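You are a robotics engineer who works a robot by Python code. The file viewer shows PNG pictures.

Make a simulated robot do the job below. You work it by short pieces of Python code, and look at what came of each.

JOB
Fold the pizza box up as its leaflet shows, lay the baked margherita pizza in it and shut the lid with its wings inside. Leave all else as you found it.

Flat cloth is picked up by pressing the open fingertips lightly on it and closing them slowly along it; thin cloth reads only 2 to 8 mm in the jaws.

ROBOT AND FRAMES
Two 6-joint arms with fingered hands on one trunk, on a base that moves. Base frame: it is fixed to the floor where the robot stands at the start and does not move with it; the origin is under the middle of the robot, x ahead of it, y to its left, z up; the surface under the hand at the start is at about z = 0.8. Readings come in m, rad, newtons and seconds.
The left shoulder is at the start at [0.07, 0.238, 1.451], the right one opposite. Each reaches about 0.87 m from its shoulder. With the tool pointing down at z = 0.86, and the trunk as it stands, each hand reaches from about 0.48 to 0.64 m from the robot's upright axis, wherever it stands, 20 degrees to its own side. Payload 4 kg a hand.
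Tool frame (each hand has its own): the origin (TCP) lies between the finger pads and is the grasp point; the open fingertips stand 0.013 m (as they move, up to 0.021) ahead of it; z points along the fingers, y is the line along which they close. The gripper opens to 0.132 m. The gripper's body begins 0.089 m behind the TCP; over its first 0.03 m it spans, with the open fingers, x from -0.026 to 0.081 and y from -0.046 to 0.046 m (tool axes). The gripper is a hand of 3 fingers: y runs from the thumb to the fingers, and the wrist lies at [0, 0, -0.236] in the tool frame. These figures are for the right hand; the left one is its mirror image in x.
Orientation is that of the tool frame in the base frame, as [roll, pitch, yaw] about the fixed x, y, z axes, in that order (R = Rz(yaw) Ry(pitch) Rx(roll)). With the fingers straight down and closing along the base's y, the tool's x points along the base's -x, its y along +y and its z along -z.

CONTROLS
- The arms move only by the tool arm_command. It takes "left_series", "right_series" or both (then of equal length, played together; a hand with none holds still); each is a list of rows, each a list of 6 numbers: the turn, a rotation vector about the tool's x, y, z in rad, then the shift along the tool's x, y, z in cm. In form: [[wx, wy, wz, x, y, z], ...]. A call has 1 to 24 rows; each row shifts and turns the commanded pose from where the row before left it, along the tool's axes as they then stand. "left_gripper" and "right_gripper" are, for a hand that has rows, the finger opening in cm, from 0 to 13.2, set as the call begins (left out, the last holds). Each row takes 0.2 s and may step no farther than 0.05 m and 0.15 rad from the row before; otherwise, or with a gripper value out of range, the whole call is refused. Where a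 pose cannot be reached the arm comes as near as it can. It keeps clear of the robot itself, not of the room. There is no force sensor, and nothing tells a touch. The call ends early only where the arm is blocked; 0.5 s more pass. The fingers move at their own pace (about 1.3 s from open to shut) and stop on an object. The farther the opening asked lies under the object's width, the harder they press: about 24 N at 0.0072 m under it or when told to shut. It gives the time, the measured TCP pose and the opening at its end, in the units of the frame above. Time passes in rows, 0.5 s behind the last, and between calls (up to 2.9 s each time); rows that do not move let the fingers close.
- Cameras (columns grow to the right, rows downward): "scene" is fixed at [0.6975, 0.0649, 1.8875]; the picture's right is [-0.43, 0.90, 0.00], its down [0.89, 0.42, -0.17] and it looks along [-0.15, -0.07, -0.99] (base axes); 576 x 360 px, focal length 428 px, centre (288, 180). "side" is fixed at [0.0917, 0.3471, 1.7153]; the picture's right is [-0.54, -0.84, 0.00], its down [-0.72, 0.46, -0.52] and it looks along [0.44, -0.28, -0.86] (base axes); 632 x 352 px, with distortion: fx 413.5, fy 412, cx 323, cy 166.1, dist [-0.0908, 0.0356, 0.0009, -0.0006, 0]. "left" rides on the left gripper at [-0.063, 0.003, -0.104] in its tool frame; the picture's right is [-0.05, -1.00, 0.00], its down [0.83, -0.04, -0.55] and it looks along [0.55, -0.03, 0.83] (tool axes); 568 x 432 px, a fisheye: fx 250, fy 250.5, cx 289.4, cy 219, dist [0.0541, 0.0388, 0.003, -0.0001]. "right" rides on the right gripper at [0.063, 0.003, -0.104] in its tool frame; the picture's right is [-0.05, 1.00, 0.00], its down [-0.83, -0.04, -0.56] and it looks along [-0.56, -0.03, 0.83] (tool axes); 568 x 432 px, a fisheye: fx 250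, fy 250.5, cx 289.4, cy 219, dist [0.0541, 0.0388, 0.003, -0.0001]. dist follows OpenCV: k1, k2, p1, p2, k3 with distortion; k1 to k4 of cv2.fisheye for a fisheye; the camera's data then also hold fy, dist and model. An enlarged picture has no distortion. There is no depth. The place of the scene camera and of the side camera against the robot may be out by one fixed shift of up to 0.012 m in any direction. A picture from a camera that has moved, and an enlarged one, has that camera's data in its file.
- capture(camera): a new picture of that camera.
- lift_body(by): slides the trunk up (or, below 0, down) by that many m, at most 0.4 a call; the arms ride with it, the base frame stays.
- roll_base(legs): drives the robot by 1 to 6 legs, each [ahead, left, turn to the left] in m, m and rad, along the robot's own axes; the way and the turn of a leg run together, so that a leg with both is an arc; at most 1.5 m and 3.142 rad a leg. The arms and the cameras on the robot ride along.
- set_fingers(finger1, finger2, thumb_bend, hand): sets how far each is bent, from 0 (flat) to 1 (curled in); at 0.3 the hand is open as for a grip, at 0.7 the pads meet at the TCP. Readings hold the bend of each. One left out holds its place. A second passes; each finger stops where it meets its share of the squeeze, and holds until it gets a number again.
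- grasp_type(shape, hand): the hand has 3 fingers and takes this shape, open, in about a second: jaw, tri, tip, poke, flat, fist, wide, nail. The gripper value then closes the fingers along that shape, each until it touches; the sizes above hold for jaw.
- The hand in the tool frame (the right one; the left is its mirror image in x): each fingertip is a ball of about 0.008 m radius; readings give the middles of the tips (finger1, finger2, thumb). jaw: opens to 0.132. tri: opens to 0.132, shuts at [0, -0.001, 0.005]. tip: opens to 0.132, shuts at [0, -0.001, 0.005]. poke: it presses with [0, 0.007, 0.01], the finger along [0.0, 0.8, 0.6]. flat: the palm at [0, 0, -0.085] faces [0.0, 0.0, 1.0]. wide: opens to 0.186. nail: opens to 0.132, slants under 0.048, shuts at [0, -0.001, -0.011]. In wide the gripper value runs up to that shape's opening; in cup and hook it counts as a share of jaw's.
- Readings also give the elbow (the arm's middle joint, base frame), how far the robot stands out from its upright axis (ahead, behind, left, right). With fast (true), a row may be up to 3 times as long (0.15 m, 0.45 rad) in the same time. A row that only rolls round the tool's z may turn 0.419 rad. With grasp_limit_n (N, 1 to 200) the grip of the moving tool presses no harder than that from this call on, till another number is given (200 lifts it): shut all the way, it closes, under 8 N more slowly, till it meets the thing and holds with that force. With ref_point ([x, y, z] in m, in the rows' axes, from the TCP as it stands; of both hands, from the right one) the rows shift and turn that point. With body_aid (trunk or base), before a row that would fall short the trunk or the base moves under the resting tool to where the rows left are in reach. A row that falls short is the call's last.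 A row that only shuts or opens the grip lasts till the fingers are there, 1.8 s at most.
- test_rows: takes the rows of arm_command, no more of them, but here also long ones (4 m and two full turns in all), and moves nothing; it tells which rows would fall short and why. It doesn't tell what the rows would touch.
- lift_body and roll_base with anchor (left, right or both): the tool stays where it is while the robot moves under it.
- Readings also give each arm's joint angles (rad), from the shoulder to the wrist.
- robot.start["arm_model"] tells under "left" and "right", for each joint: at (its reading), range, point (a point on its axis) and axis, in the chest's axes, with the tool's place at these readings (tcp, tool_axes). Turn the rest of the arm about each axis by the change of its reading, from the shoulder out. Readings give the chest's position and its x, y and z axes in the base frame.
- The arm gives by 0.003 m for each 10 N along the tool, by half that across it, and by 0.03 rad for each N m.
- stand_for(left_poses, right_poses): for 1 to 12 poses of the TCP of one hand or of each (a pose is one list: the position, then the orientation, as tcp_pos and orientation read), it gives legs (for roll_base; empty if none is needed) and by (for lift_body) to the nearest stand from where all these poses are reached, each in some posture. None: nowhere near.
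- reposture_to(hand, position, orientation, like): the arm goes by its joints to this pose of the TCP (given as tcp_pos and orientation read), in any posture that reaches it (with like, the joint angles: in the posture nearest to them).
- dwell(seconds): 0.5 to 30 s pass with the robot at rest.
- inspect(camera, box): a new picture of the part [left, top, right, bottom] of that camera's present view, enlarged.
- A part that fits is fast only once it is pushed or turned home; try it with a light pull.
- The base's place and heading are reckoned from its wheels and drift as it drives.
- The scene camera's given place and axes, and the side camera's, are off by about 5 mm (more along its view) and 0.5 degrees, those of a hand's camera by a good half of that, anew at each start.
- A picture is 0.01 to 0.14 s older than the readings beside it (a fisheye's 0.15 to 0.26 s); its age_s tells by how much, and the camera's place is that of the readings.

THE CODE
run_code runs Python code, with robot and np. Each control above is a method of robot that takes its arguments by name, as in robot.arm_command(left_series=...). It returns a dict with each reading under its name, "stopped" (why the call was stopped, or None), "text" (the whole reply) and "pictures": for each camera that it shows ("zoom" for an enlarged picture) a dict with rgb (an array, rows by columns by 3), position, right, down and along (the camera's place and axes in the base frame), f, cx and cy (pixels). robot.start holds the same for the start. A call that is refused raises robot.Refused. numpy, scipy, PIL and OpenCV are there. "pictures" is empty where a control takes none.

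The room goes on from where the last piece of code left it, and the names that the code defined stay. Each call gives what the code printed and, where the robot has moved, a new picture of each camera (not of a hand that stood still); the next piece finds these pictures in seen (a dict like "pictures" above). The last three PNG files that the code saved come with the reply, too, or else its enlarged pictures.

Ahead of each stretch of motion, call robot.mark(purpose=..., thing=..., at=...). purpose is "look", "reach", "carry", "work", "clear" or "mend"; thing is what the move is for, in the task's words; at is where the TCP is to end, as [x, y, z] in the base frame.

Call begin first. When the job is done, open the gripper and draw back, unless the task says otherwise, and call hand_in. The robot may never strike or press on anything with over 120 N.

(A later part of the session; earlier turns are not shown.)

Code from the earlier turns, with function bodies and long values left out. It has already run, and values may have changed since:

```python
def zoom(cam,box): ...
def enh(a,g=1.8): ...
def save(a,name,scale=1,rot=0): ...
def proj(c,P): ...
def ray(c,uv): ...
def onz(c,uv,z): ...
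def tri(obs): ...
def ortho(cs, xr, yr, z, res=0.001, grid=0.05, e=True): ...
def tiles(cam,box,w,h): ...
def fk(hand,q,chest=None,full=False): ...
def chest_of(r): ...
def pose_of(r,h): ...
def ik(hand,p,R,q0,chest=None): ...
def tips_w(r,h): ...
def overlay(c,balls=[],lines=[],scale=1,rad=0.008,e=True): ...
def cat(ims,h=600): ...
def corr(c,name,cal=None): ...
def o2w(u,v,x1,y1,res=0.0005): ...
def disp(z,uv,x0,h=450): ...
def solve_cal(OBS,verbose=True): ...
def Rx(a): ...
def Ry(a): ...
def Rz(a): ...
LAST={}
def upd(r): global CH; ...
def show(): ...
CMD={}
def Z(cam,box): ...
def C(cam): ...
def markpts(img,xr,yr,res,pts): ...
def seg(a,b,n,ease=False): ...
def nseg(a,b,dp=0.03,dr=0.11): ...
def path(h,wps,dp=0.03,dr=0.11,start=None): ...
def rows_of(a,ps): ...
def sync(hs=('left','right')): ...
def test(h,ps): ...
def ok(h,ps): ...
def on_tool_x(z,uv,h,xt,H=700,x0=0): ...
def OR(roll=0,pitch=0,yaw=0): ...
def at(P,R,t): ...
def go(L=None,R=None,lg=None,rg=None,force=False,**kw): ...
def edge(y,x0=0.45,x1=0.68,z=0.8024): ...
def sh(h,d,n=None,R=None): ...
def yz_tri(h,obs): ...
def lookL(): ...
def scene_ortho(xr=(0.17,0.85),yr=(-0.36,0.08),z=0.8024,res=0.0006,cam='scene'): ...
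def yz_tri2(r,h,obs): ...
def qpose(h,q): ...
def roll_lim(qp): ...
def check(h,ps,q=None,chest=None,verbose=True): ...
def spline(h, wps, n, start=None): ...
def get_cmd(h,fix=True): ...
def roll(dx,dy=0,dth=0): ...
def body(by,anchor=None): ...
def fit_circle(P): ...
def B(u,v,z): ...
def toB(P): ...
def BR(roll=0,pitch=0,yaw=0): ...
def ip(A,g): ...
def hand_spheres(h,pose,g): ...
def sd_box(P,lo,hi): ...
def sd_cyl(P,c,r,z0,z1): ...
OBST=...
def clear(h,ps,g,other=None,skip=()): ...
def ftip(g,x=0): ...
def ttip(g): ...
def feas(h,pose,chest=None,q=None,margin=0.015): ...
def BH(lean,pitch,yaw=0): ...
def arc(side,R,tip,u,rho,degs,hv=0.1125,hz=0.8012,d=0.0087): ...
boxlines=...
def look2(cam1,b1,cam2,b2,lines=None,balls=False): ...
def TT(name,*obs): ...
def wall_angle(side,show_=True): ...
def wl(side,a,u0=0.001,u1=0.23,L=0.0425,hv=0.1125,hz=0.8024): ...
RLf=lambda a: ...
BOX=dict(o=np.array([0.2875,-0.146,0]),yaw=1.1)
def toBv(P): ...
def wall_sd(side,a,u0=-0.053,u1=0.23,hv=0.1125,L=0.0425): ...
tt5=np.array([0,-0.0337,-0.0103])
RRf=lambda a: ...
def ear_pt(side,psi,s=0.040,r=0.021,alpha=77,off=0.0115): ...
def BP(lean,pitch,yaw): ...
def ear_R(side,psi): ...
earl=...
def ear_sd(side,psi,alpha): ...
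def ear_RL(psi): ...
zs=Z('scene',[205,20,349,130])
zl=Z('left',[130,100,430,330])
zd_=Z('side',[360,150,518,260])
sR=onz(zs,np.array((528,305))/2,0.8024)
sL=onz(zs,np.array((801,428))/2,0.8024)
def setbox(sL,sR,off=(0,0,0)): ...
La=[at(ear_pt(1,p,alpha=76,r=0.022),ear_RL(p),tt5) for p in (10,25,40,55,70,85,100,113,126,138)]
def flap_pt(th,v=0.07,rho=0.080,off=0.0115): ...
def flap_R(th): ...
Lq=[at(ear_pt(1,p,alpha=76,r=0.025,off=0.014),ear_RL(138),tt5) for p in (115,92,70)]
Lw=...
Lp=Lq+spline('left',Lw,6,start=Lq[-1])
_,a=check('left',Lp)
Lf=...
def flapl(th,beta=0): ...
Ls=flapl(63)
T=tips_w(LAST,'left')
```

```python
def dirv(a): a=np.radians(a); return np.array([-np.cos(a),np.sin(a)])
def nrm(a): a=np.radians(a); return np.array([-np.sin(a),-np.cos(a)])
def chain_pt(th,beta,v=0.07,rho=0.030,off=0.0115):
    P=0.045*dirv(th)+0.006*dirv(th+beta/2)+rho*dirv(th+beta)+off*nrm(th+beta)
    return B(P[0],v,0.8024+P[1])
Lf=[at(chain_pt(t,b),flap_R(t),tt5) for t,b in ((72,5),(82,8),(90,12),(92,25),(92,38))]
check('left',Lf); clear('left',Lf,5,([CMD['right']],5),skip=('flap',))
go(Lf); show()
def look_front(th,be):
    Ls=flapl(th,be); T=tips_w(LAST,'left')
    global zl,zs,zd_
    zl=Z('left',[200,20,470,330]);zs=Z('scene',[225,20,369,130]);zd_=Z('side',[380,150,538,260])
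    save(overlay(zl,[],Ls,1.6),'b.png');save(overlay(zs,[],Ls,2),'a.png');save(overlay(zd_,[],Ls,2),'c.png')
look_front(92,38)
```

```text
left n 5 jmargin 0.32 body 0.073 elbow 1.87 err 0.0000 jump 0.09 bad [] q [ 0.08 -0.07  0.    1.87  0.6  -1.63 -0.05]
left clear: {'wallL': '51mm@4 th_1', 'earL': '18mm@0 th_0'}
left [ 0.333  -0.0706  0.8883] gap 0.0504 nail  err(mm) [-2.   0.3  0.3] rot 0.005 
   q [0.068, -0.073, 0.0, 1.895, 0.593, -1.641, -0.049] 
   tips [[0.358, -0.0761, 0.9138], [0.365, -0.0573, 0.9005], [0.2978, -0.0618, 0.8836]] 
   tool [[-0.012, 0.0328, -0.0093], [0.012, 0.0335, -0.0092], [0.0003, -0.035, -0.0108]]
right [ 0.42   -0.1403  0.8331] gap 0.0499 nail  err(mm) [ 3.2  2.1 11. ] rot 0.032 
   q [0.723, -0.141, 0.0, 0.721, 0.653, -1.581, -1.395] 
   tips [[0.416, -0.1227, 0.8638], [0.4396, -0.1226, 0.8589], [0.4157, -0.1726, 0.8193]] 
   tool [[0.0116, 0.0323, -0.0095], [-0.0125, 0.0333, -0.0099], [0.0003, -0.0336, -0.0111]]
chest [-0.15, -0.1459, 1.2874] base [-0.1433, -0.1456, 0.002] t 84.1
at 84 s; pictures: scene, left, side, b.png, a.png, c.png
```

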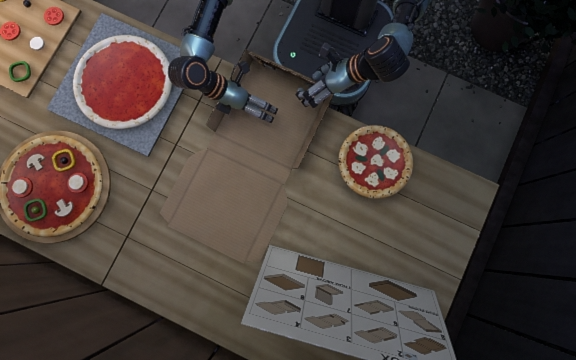

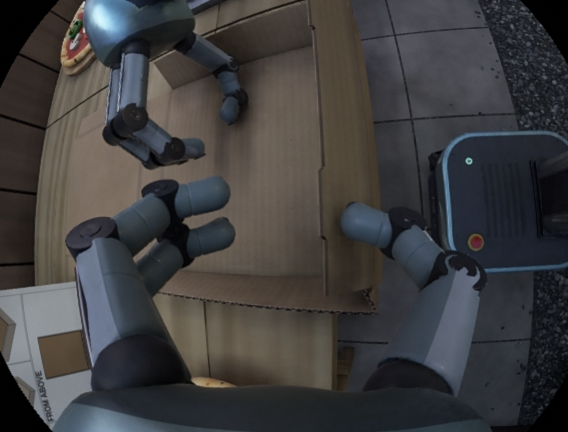

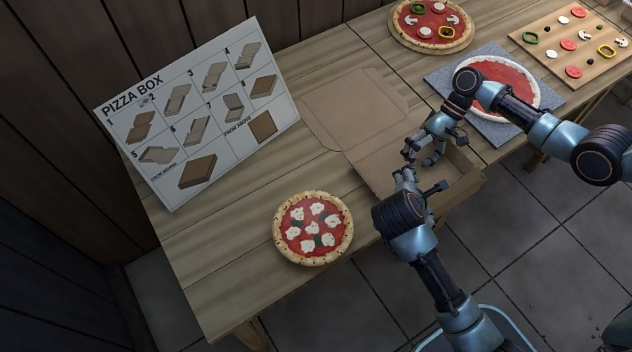

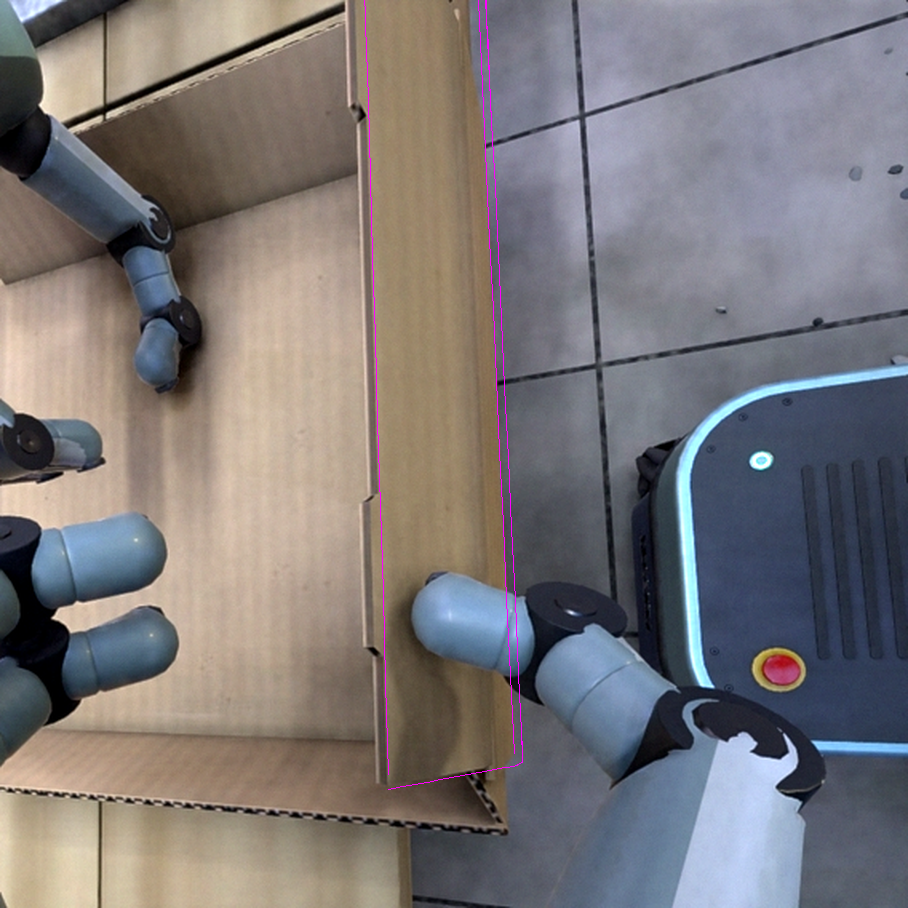

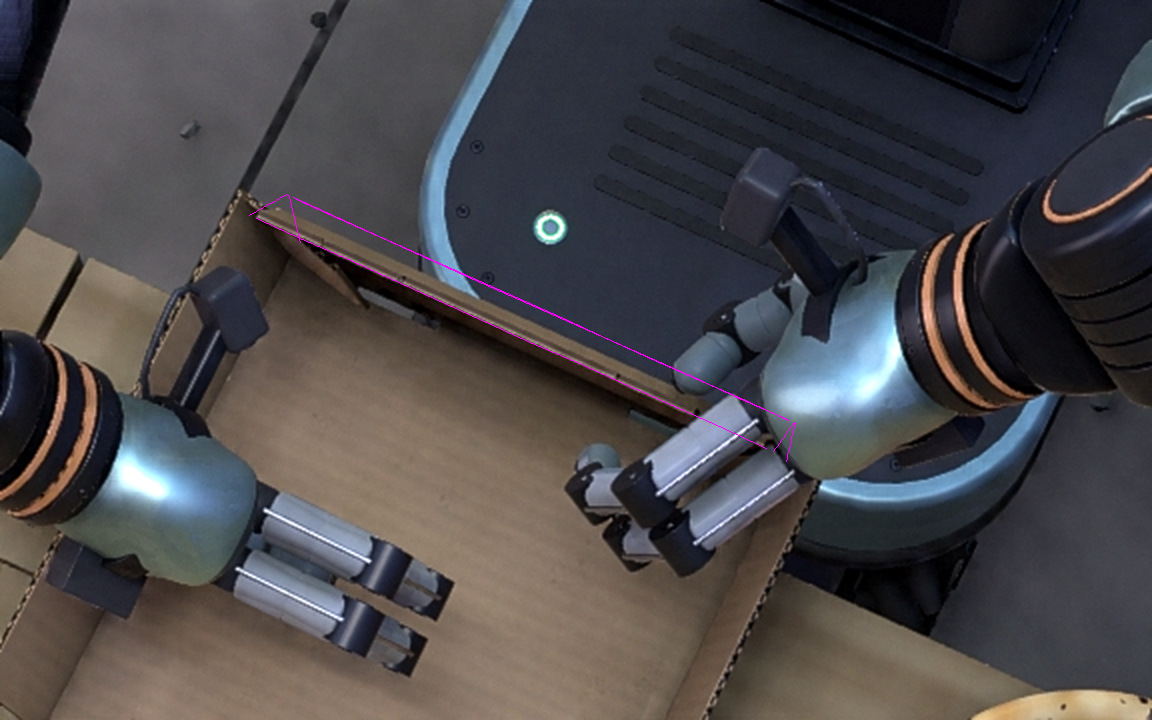

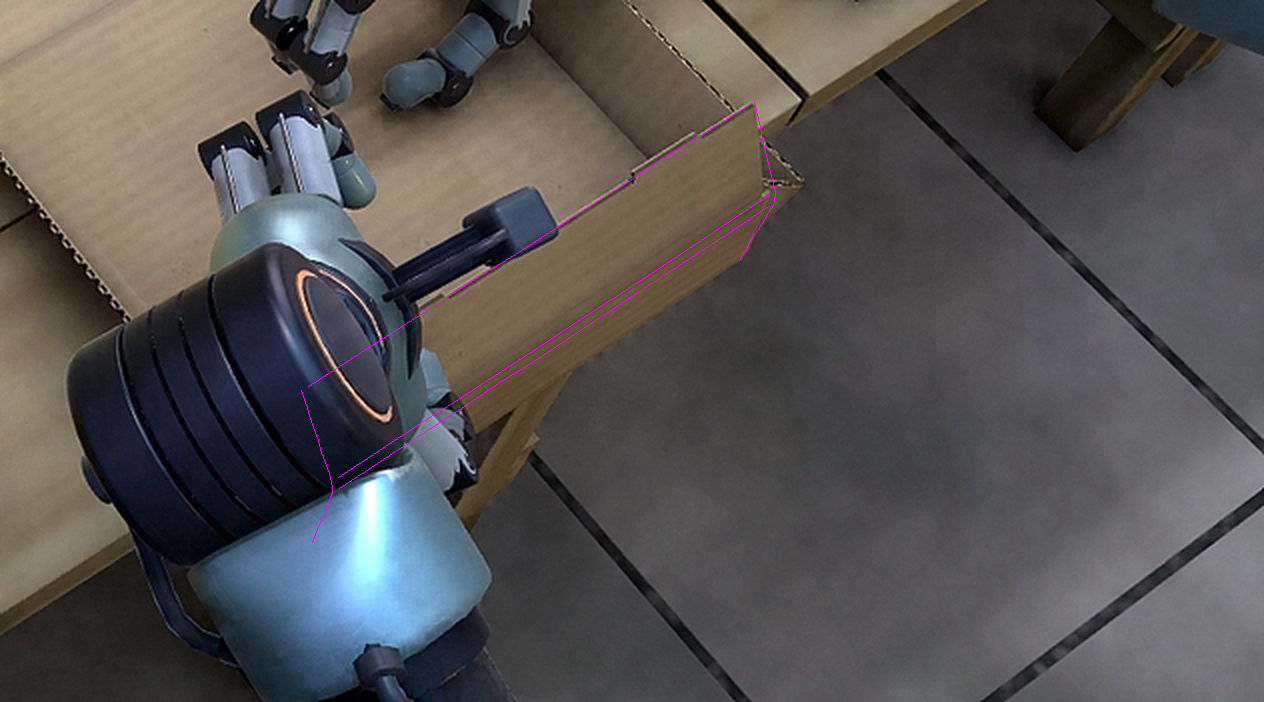

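```python
za_=Z('side',[455,155,515,215]); zb_=Z('left',[300,250,420,330]); zc_=Z('scene',[245,35,305,85])
save(overlay(za_,[],flapl(99,22),2),'a.png');save(overlay(zb_,[],flapl(99,22),1.6),'b.png');save(overlay(zc_,[],flapl(99,22),2),'c.png')
```

```text
at 84 s; pictures: a.png, b.png, c.png
```

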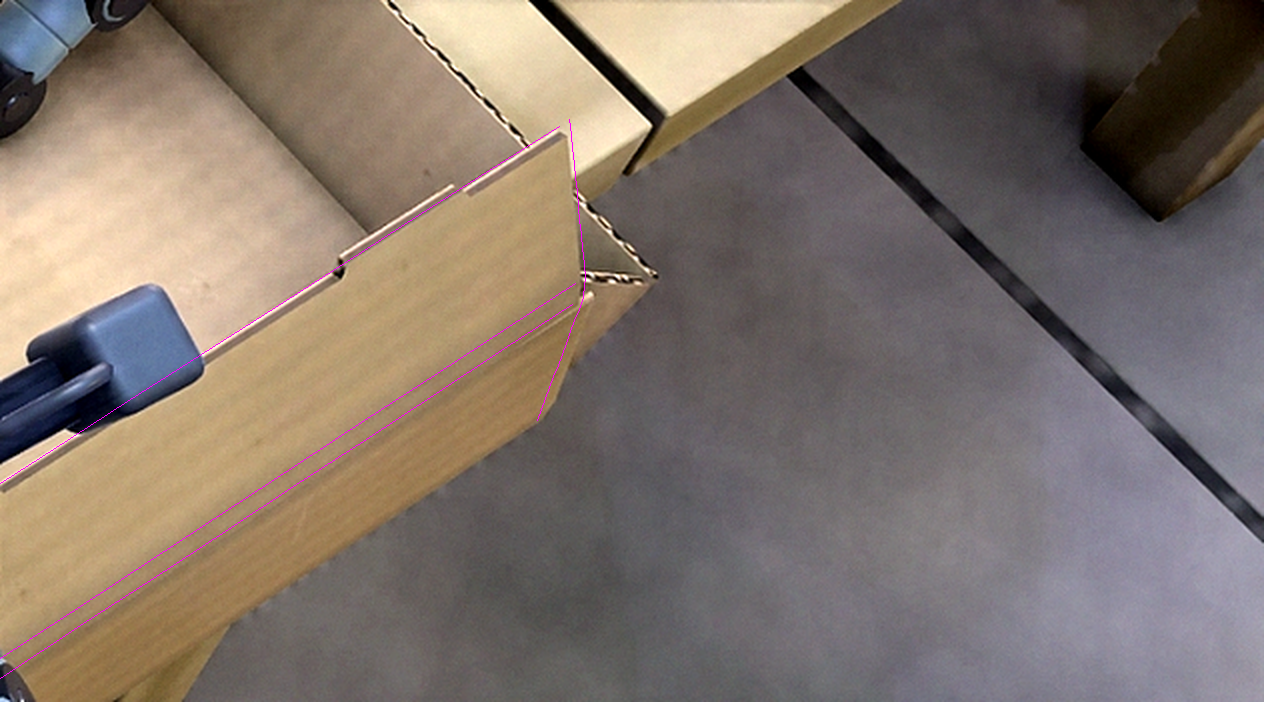

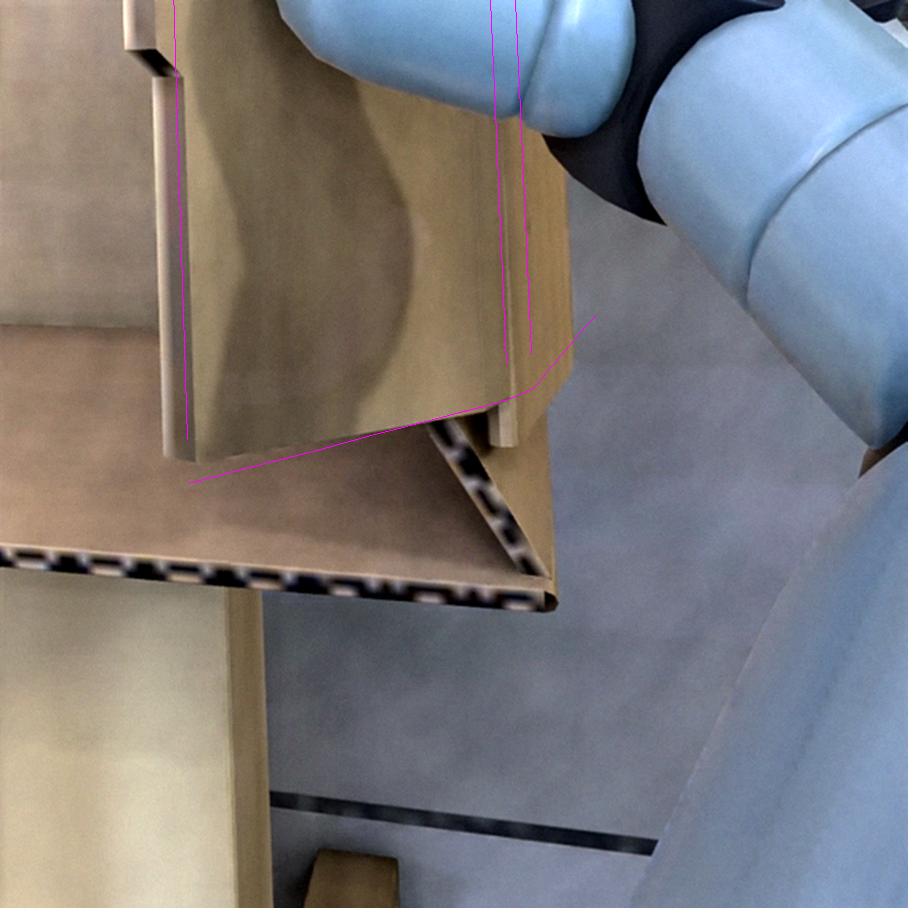

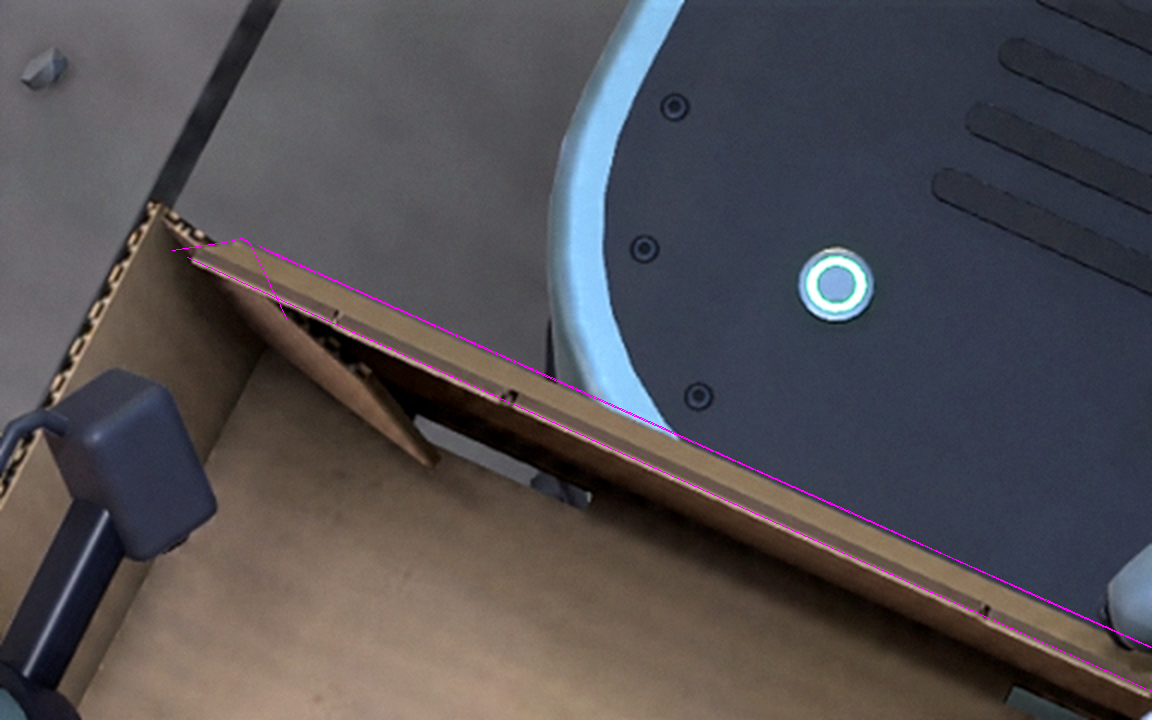

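```python
RF=flap_R(95)
Lf=[at(chain_pt(t,b),RF,tt5) for t,b in ((101,32),(102,44),(102,56))]
check('left',Lf); clear('left',Lf,5,([pose_of(LAST,'right')],5),skip=('flap',))
go(Lf); show()
look_front(104,50)
zb_=Z('left',[300,220,440,330]);save(overlay(zb_,[],flapl(104,50),1.6),'b.png')
```

```text
left n 3 jmargin 0.33 body 0.091 elbow 1.77 err 0.0000 jump 0.06 bad [] q [ 0.14 -0.06  0.    1.77  0.6  -1.6  -0.06]
left clear: {'wallL': '44mm@2 th_1', 'earL': '28mm@0 th_1', 'hand': '41mm@2 f1_0'}
left [ 0.3558 -0.0711  0.878 ] gap 0.0503 nail  err(mm) [-1.9 -0.4  1. ] rot 0.005 
   q [0.131, -0.066, 0.0, 1.789, 0.602, -1.607, -0.054] 
   tips [[0.3812, -0.0764, 0.9032], [0.3879, -0.0576, 0.8897], [0.321, -0.0627, 0.8746]] 
   tool [[-0.012, 0.0328, -0.0093], [0.012, 0.0335, -0.0092], [-0.0003, -0.0342, -0.0112]]
right [ 0.4211 -0.1413  0.8325] gap 0.05 nail  err(mm) [ 4.3  1.1 10.4] rot 0.031 
   q [0.726, -0.141, 0.0, 0.716, 0.654, -1.58, -1.401] 
   tips [[0.417, -0.1237, 0.8632], [0.4406, -0.1235, 0.8583], [0.4169, -0.1736, 0.8186]] 
   tool [[0.0116, 0.0323, -0.0095], [-0.0125, 0.0333, -0.0099], [0.0003, -0.0336, -0.0111]]
chest [-0.1499, -0.1459, 1.2875] base [-0.1433, -0.1456, 0.002] t 85.2
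at 85 s; pictures: scene, left, side, a.png, c.png, b.png
```

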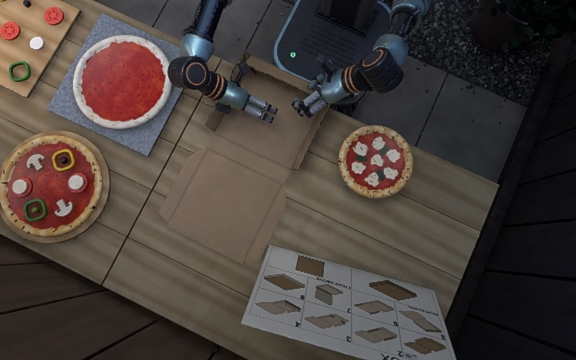

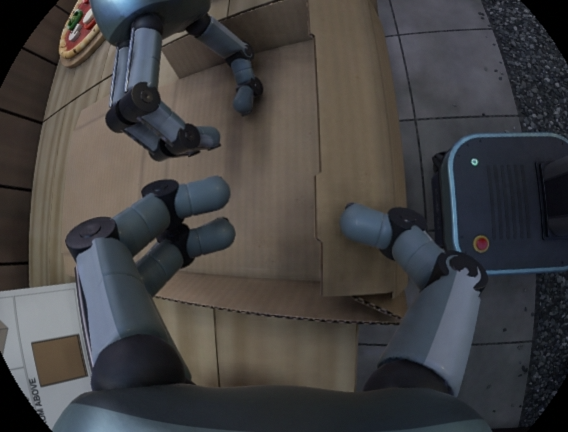

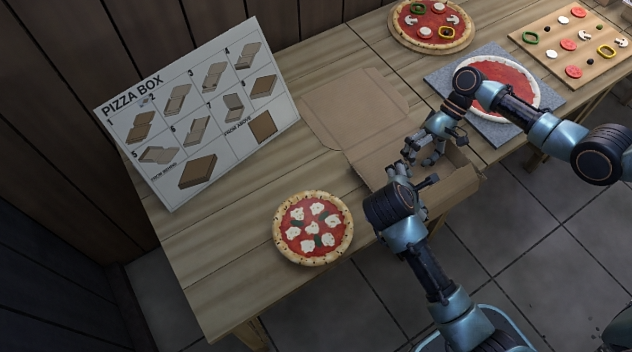

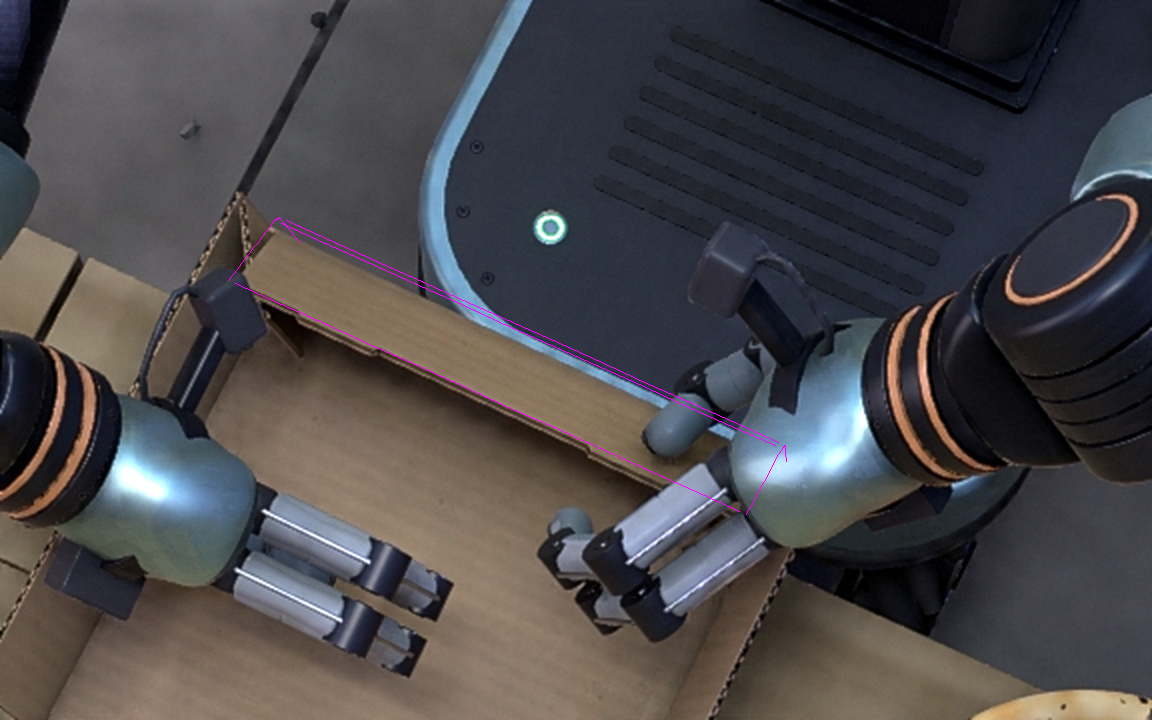

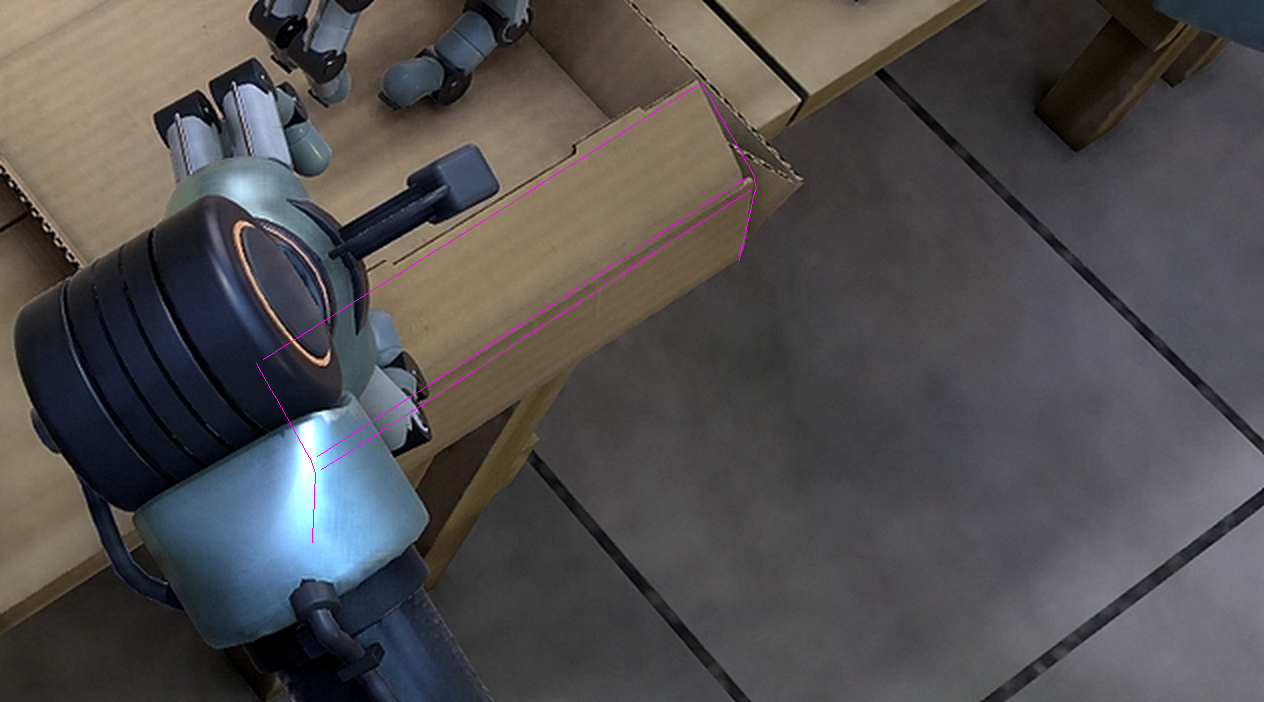

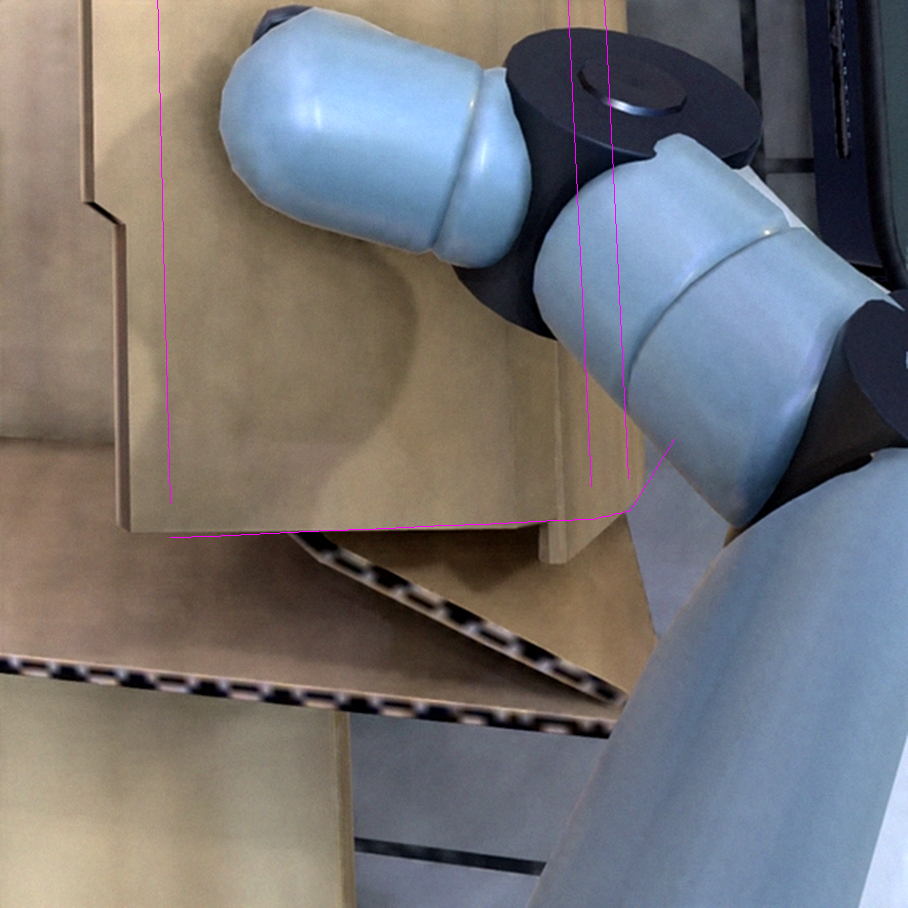

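```python
import inspect as _i
print(BOX)
look_front(107,47)
```

```text
{'o': array([ 0.2873, -0.1329,  0.    ]), 'yaw': np.float64(0.32768642806754866)}
at 85 s; pictures: b.png, a.png, c.png
```

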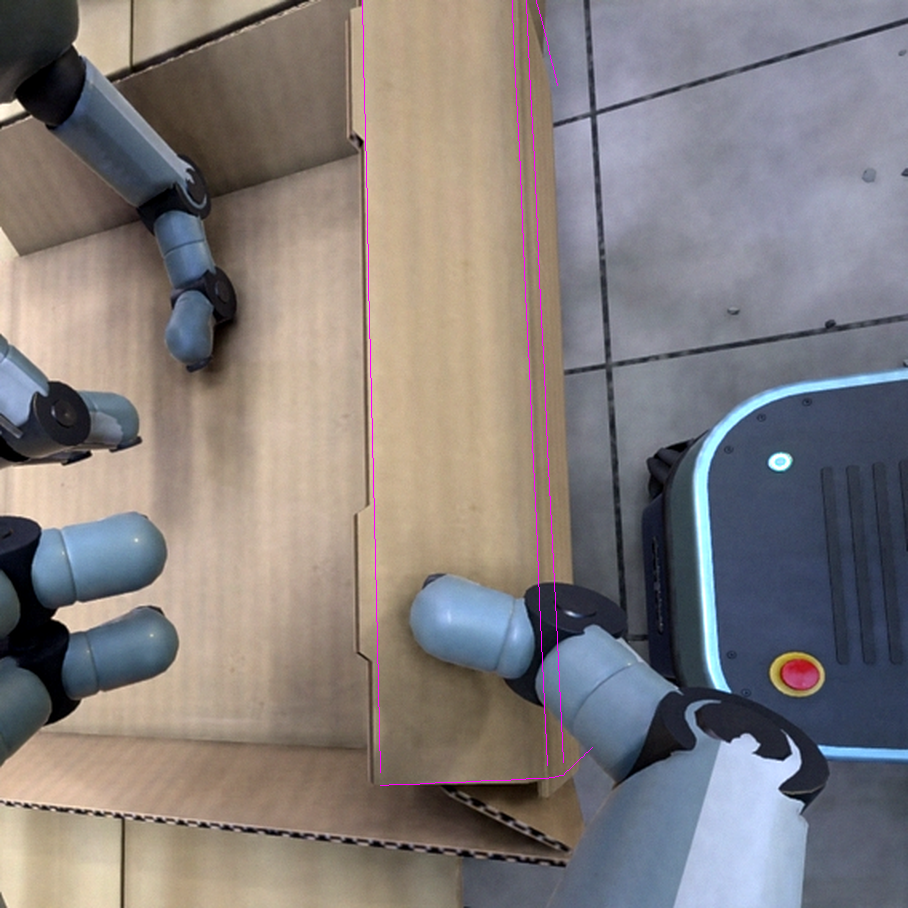

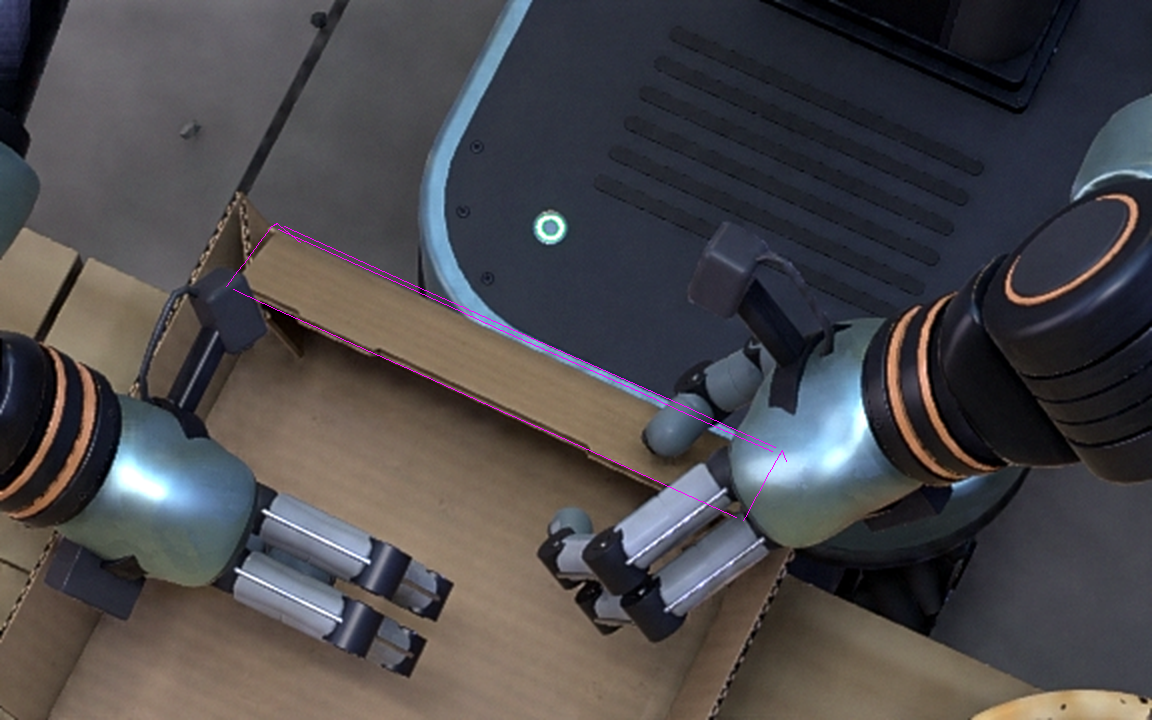

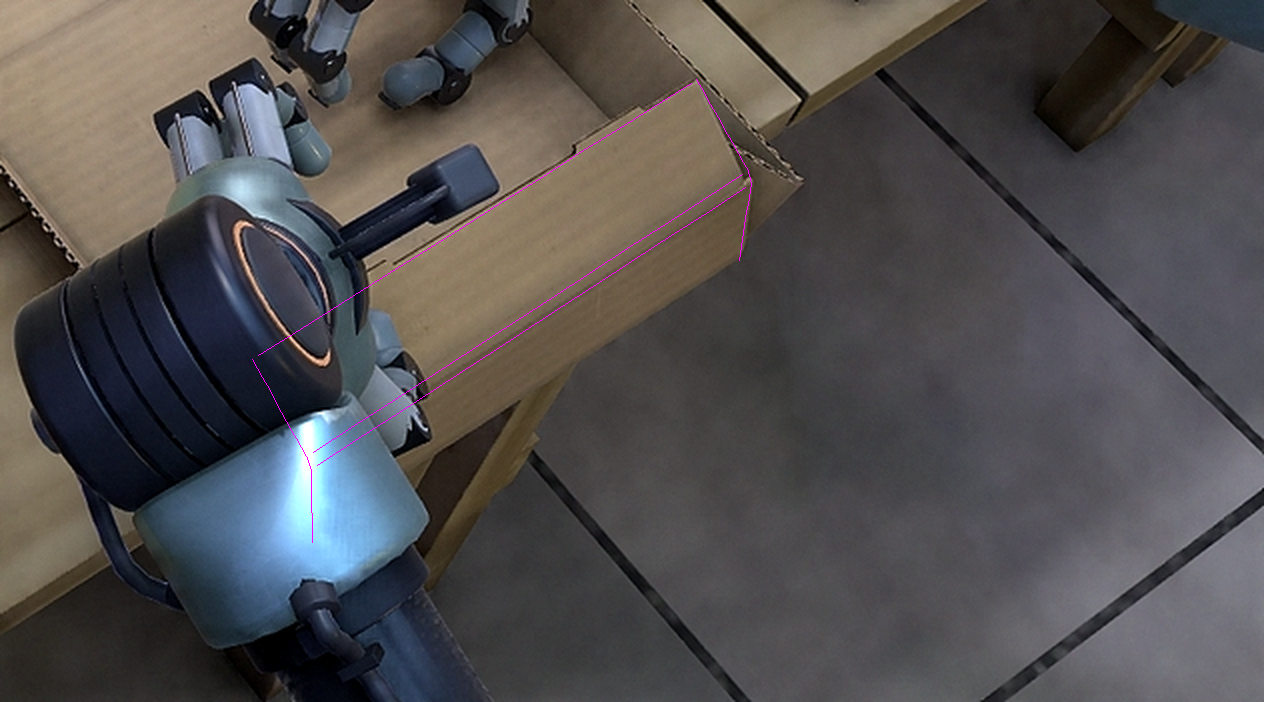

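```python
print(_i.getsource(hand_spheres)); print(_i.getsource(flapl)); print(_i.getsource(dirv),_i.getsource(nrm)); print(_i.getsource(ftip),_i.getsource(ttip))
for n in ['TIP','DIP','PIP']: print(n,globals()[n])
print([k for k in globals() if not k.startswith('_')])
show()
```

```text
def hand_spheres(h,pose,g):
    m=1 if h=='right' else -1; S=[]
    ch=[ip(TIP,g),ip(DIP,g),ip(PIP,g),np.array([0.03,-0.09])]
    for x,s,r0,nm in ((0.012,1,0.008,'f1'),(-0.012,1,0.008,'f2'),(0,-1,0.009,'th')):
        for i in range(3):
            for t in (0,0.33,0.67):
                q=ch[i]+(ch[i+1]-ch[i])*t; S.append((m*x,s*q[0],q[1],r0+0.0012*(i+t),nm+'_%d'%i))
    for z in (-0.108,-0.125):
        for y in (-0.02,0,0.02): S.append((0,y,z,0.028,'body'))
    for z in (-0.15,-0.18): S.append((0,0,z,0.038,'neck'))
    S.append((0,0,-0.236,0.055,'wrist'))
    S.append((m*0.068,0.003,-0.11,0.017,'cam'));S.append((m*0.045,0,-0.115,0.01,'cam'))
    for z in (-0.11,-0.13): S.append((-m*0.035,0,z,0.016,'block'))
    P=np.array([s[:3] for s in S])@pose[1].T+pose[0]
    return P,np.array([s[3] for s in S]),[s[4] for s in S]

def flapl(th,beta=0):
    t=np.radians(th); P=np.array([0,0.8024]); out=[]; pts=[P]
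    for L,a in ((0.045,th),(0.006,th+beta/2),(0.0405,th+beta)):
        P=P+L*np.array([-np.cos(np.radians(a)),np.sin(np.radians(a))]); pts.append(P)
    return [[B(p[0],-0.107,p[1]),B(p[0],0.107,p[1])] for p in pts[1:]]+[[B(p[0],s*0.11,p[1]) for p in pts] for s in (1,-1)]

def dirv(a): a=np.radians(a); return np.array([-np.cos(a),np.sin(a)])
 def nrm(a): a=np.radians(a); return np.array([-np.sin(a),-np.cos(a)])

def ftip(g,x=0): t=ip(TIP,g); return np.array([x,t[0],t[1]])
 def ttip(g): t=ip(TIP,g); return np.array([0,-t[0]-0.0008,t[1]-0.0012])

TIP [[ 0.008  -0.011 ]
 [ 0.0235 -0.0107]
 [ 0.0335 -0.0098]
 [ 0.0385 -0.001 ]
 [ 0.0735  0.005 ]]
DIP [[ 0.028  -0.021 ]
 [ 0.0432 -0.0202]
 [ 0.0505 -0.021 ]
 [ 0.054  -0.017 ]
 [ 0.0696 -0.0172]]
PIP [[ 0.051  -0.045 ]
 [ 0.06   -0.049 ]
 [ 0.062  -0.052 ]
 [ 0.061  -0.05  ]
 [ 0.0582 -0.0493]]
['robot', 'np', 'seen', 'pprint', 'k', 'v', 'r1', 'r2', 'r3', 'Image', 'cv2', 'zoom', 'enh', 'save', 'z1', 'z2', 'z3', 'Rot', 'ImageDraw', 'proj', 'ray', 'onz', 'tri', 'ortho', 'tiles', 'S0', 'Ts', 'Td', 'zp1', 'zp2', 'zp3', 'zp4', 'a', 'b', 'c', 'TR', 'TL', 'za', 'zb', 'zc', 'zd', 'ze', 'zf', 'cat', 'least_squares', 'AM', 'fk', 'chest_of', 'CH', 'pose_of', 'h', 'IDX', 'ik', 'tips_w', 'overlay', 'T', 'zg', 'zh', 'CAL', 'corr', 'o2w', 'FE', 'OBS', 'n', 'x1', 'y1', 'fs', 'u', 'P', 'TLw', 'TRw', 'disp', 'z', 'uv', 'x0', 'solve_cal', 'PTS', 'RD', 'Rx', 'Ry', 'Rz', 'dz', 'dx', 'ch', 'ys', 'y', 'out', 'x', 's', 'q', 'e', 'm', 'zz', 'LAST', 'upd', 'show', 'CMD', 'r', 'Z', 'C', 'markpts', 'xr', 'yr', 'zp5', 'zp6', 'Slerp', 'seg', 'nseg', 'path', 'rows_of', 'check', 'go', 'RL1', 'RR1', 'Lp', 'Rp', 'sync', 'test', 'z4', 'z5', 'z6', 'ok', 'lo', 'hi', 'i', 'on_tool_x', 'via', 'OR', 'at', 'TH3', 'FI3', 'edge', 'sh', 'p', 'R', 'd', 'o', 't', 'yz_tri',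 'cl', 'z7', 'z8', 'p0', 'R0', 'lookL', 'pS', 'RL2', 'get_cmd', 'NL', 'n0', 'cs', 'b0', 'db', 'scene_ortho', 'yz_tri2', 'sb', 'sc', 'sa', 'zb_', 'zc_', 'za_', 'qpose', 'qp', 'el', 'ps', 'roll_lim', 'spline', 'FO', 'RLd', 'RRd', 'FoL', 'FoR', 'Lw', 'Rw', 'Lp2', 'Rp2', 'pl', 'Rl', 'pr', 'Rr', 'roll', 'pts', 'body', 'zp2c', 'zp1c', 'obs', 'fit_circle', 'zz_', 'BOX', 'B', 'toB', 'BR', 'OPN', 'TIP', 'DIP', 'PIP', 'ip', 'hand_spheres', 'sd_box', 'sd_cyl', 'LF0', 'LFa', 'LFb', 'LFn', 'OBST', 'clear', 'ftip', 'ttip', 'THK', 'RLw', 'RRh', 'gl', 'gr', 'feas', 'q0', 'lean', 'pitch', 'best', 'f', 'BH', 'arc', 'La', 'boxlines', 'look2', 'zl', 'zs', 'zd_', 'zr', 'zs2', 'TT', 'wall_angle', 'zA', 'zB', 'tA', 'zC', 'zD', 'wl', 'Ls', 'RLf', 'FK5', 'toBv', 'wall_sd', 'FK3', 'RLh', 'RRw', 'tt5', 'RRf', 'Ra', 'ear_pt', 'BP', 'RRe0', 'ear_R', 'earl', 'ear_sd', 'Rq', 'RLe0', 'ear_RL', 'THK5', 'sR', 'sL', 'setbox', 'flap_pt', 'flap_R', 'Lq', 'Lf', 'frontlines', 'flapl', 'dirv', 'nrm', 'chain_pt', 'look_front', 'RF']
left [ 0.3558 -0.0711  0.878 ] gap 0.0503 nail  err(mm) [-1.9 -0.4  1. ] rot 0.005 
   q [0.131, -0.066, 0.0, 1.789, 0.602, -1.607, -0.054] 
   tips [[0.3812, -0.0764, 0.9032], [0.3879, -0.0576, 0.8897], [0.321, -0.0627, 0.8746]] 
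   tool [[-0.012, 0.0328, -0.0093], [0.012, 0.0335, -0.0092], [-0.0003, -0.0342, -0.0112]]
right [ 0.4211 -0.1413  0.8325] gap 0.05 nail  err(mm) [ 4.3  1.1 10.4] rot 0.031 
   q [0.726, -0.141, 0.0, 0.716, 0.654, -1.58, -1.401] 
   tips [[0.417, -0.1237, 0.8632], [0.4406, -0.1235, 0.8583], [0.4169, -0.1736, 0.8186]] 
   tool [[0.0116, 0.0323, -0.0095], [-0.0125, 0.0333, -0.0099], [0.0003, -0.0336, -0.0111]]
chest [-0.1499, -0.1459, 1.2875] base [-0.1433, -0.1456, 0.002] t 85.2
at 85 s; pictures: none, as the robot has not moved
```

```python
def chain_pts(th,be):
    P=np.zeros(2); pts=[P]
    for L,a in ((0.045,th),(0.006,th+be/2),(0.0405,th+be)):
        P=P+L*dirv(a); pts.append(P)
    return np.array(pts)
def chain_sd(P,th,be):
    Q=toBv(P); q=np.c_[Q[:,0],Q[:,2]-0.8024]; pts=chain_pts(th,be); D=[]
    for i in range(3):
        a,b=pts[i],pts[i+1]; t=np.clip((q-a)@(b-a)/((b-a)@(b-a)),0,1)
        d=np.linalg.norm(q-a-t[:,None]*(b-a),axis=1)
        D.append(np.hypot(d,np.maximum(np.abs(Q[:,1])-0.11,0))-0.0012)
    return np.array(D)
def chain_clear(h,pose,g,th,be,top=4):
    P,r_,nm=hand_spheres(h,pose,g); D=chain_sd(P,th,be)-r_[None]
    o=np.dstack(np.unravel_index(np.argsort(D.ravel()),D.shape))[0]; s=[];seen_=set()
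    for i,j in o:
        if j in seen_: continue
        seen_.add(j); s.append('%s#%d/%s %.1f'%(nm[j],j%3,'OBI'[i],D[i,j]*1000))
        if len(s)>=top: break
    print('th %d be %d:'%(th,be),s)
W=[(100,70,10),(95,86,2),(91,100,-4)]
wps=[at(chain_pt(th,be),BH(-38,p,-94),tt5) for th,be,p in W]
for w,(th,be,p) in zip(wps,W): chain_clear('left',w,5,th,be)
Lp=spline('left',wps,8); check('left',Lp); clear('left',Lp,5,([pose_of(LAST,'right')],5),skip=('flap',))
```

```text
th 100 be 70: ['th_0#0/I 0.9', 'th_0#1/I 3.2', 'th_0#2/I 5.5', 'th_1#0/I 7.8']
th 95 be 86: ['th_0#0/I 0.9', 'th_0#1/I 2.9', 'th_0#2/I 4.9', 'th_1#0/I 6.9']
th 91 be 100: ['th_0#0/I 0.9', 'th_0#1/I 2.5', 'th_0#2/I 4.1', 'th_1#0/I 5.7']
left n 8 jmargin 0.23 body 0.099 elbow 1.42 err 0.0000 jump 0.06 bad [] q [ 0.35 -0.04  0.    1.42  0.64 -1.78  0.11]
left clear: {'table': '39mm@7 f2_0', 'wallL': '30mm@7 f2_1', 'earL': '28mm@7 th_1', 'hand': '32mm@5 f1_1'}
at 85 s; pictures: none, as the robot has not moved
```

```python
robot.mark(purpose='work',thing='inner panel of the front wall',at=Lp[-1][0].tolist())
go(L=Lp); show(); look_front(93,95)
```

```text
left [ 0.3593 -0.0711  0.8522] gap 0.0498 nail  err(mm) [ 2.2 -0.4  4.5] rot 0.002 
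   q [0.346, -0.049, 0.0, 1.45, 0.637, -1.794, 0.124] 
   tips [[0.3923, -0.0764, 0.866], [0.3935, -0.0576, 0.8512], [0.3275, -0.0629, 0.8616]] 
   tool [[-0.012, 0.0328, -0.0093], [0.012, 0.0335, -0.0092], [0.0, -0.0324, -0.0108]]
right [ 0.4213 -0.1413  0.8323] gap 0.05 nail  err(mm) [ 4.5  1.1 10.2] rot 0.033 
   q [0.724, -0.141, 0.0, 0.719, 0.653, -1.581, -1.396] 
   tips [[0.4173, -0.1236, 0.863], [0.4409, -0.1235, 0.858], [0.4171, -0.1736, 0.8185]] 
   tool [[0.0116, 0.0323, -0.0095], [-0.0125, 0.0333, -0.0099], [0.0003, -0.0336, -0.0111]]
chest [-0.1495, -0.1465, 1.288] base [-0.1432, -0.1456, 0.002] t 87.5
at 88 s; pictures: scene, left, side, b.png, a.png, c.png
```

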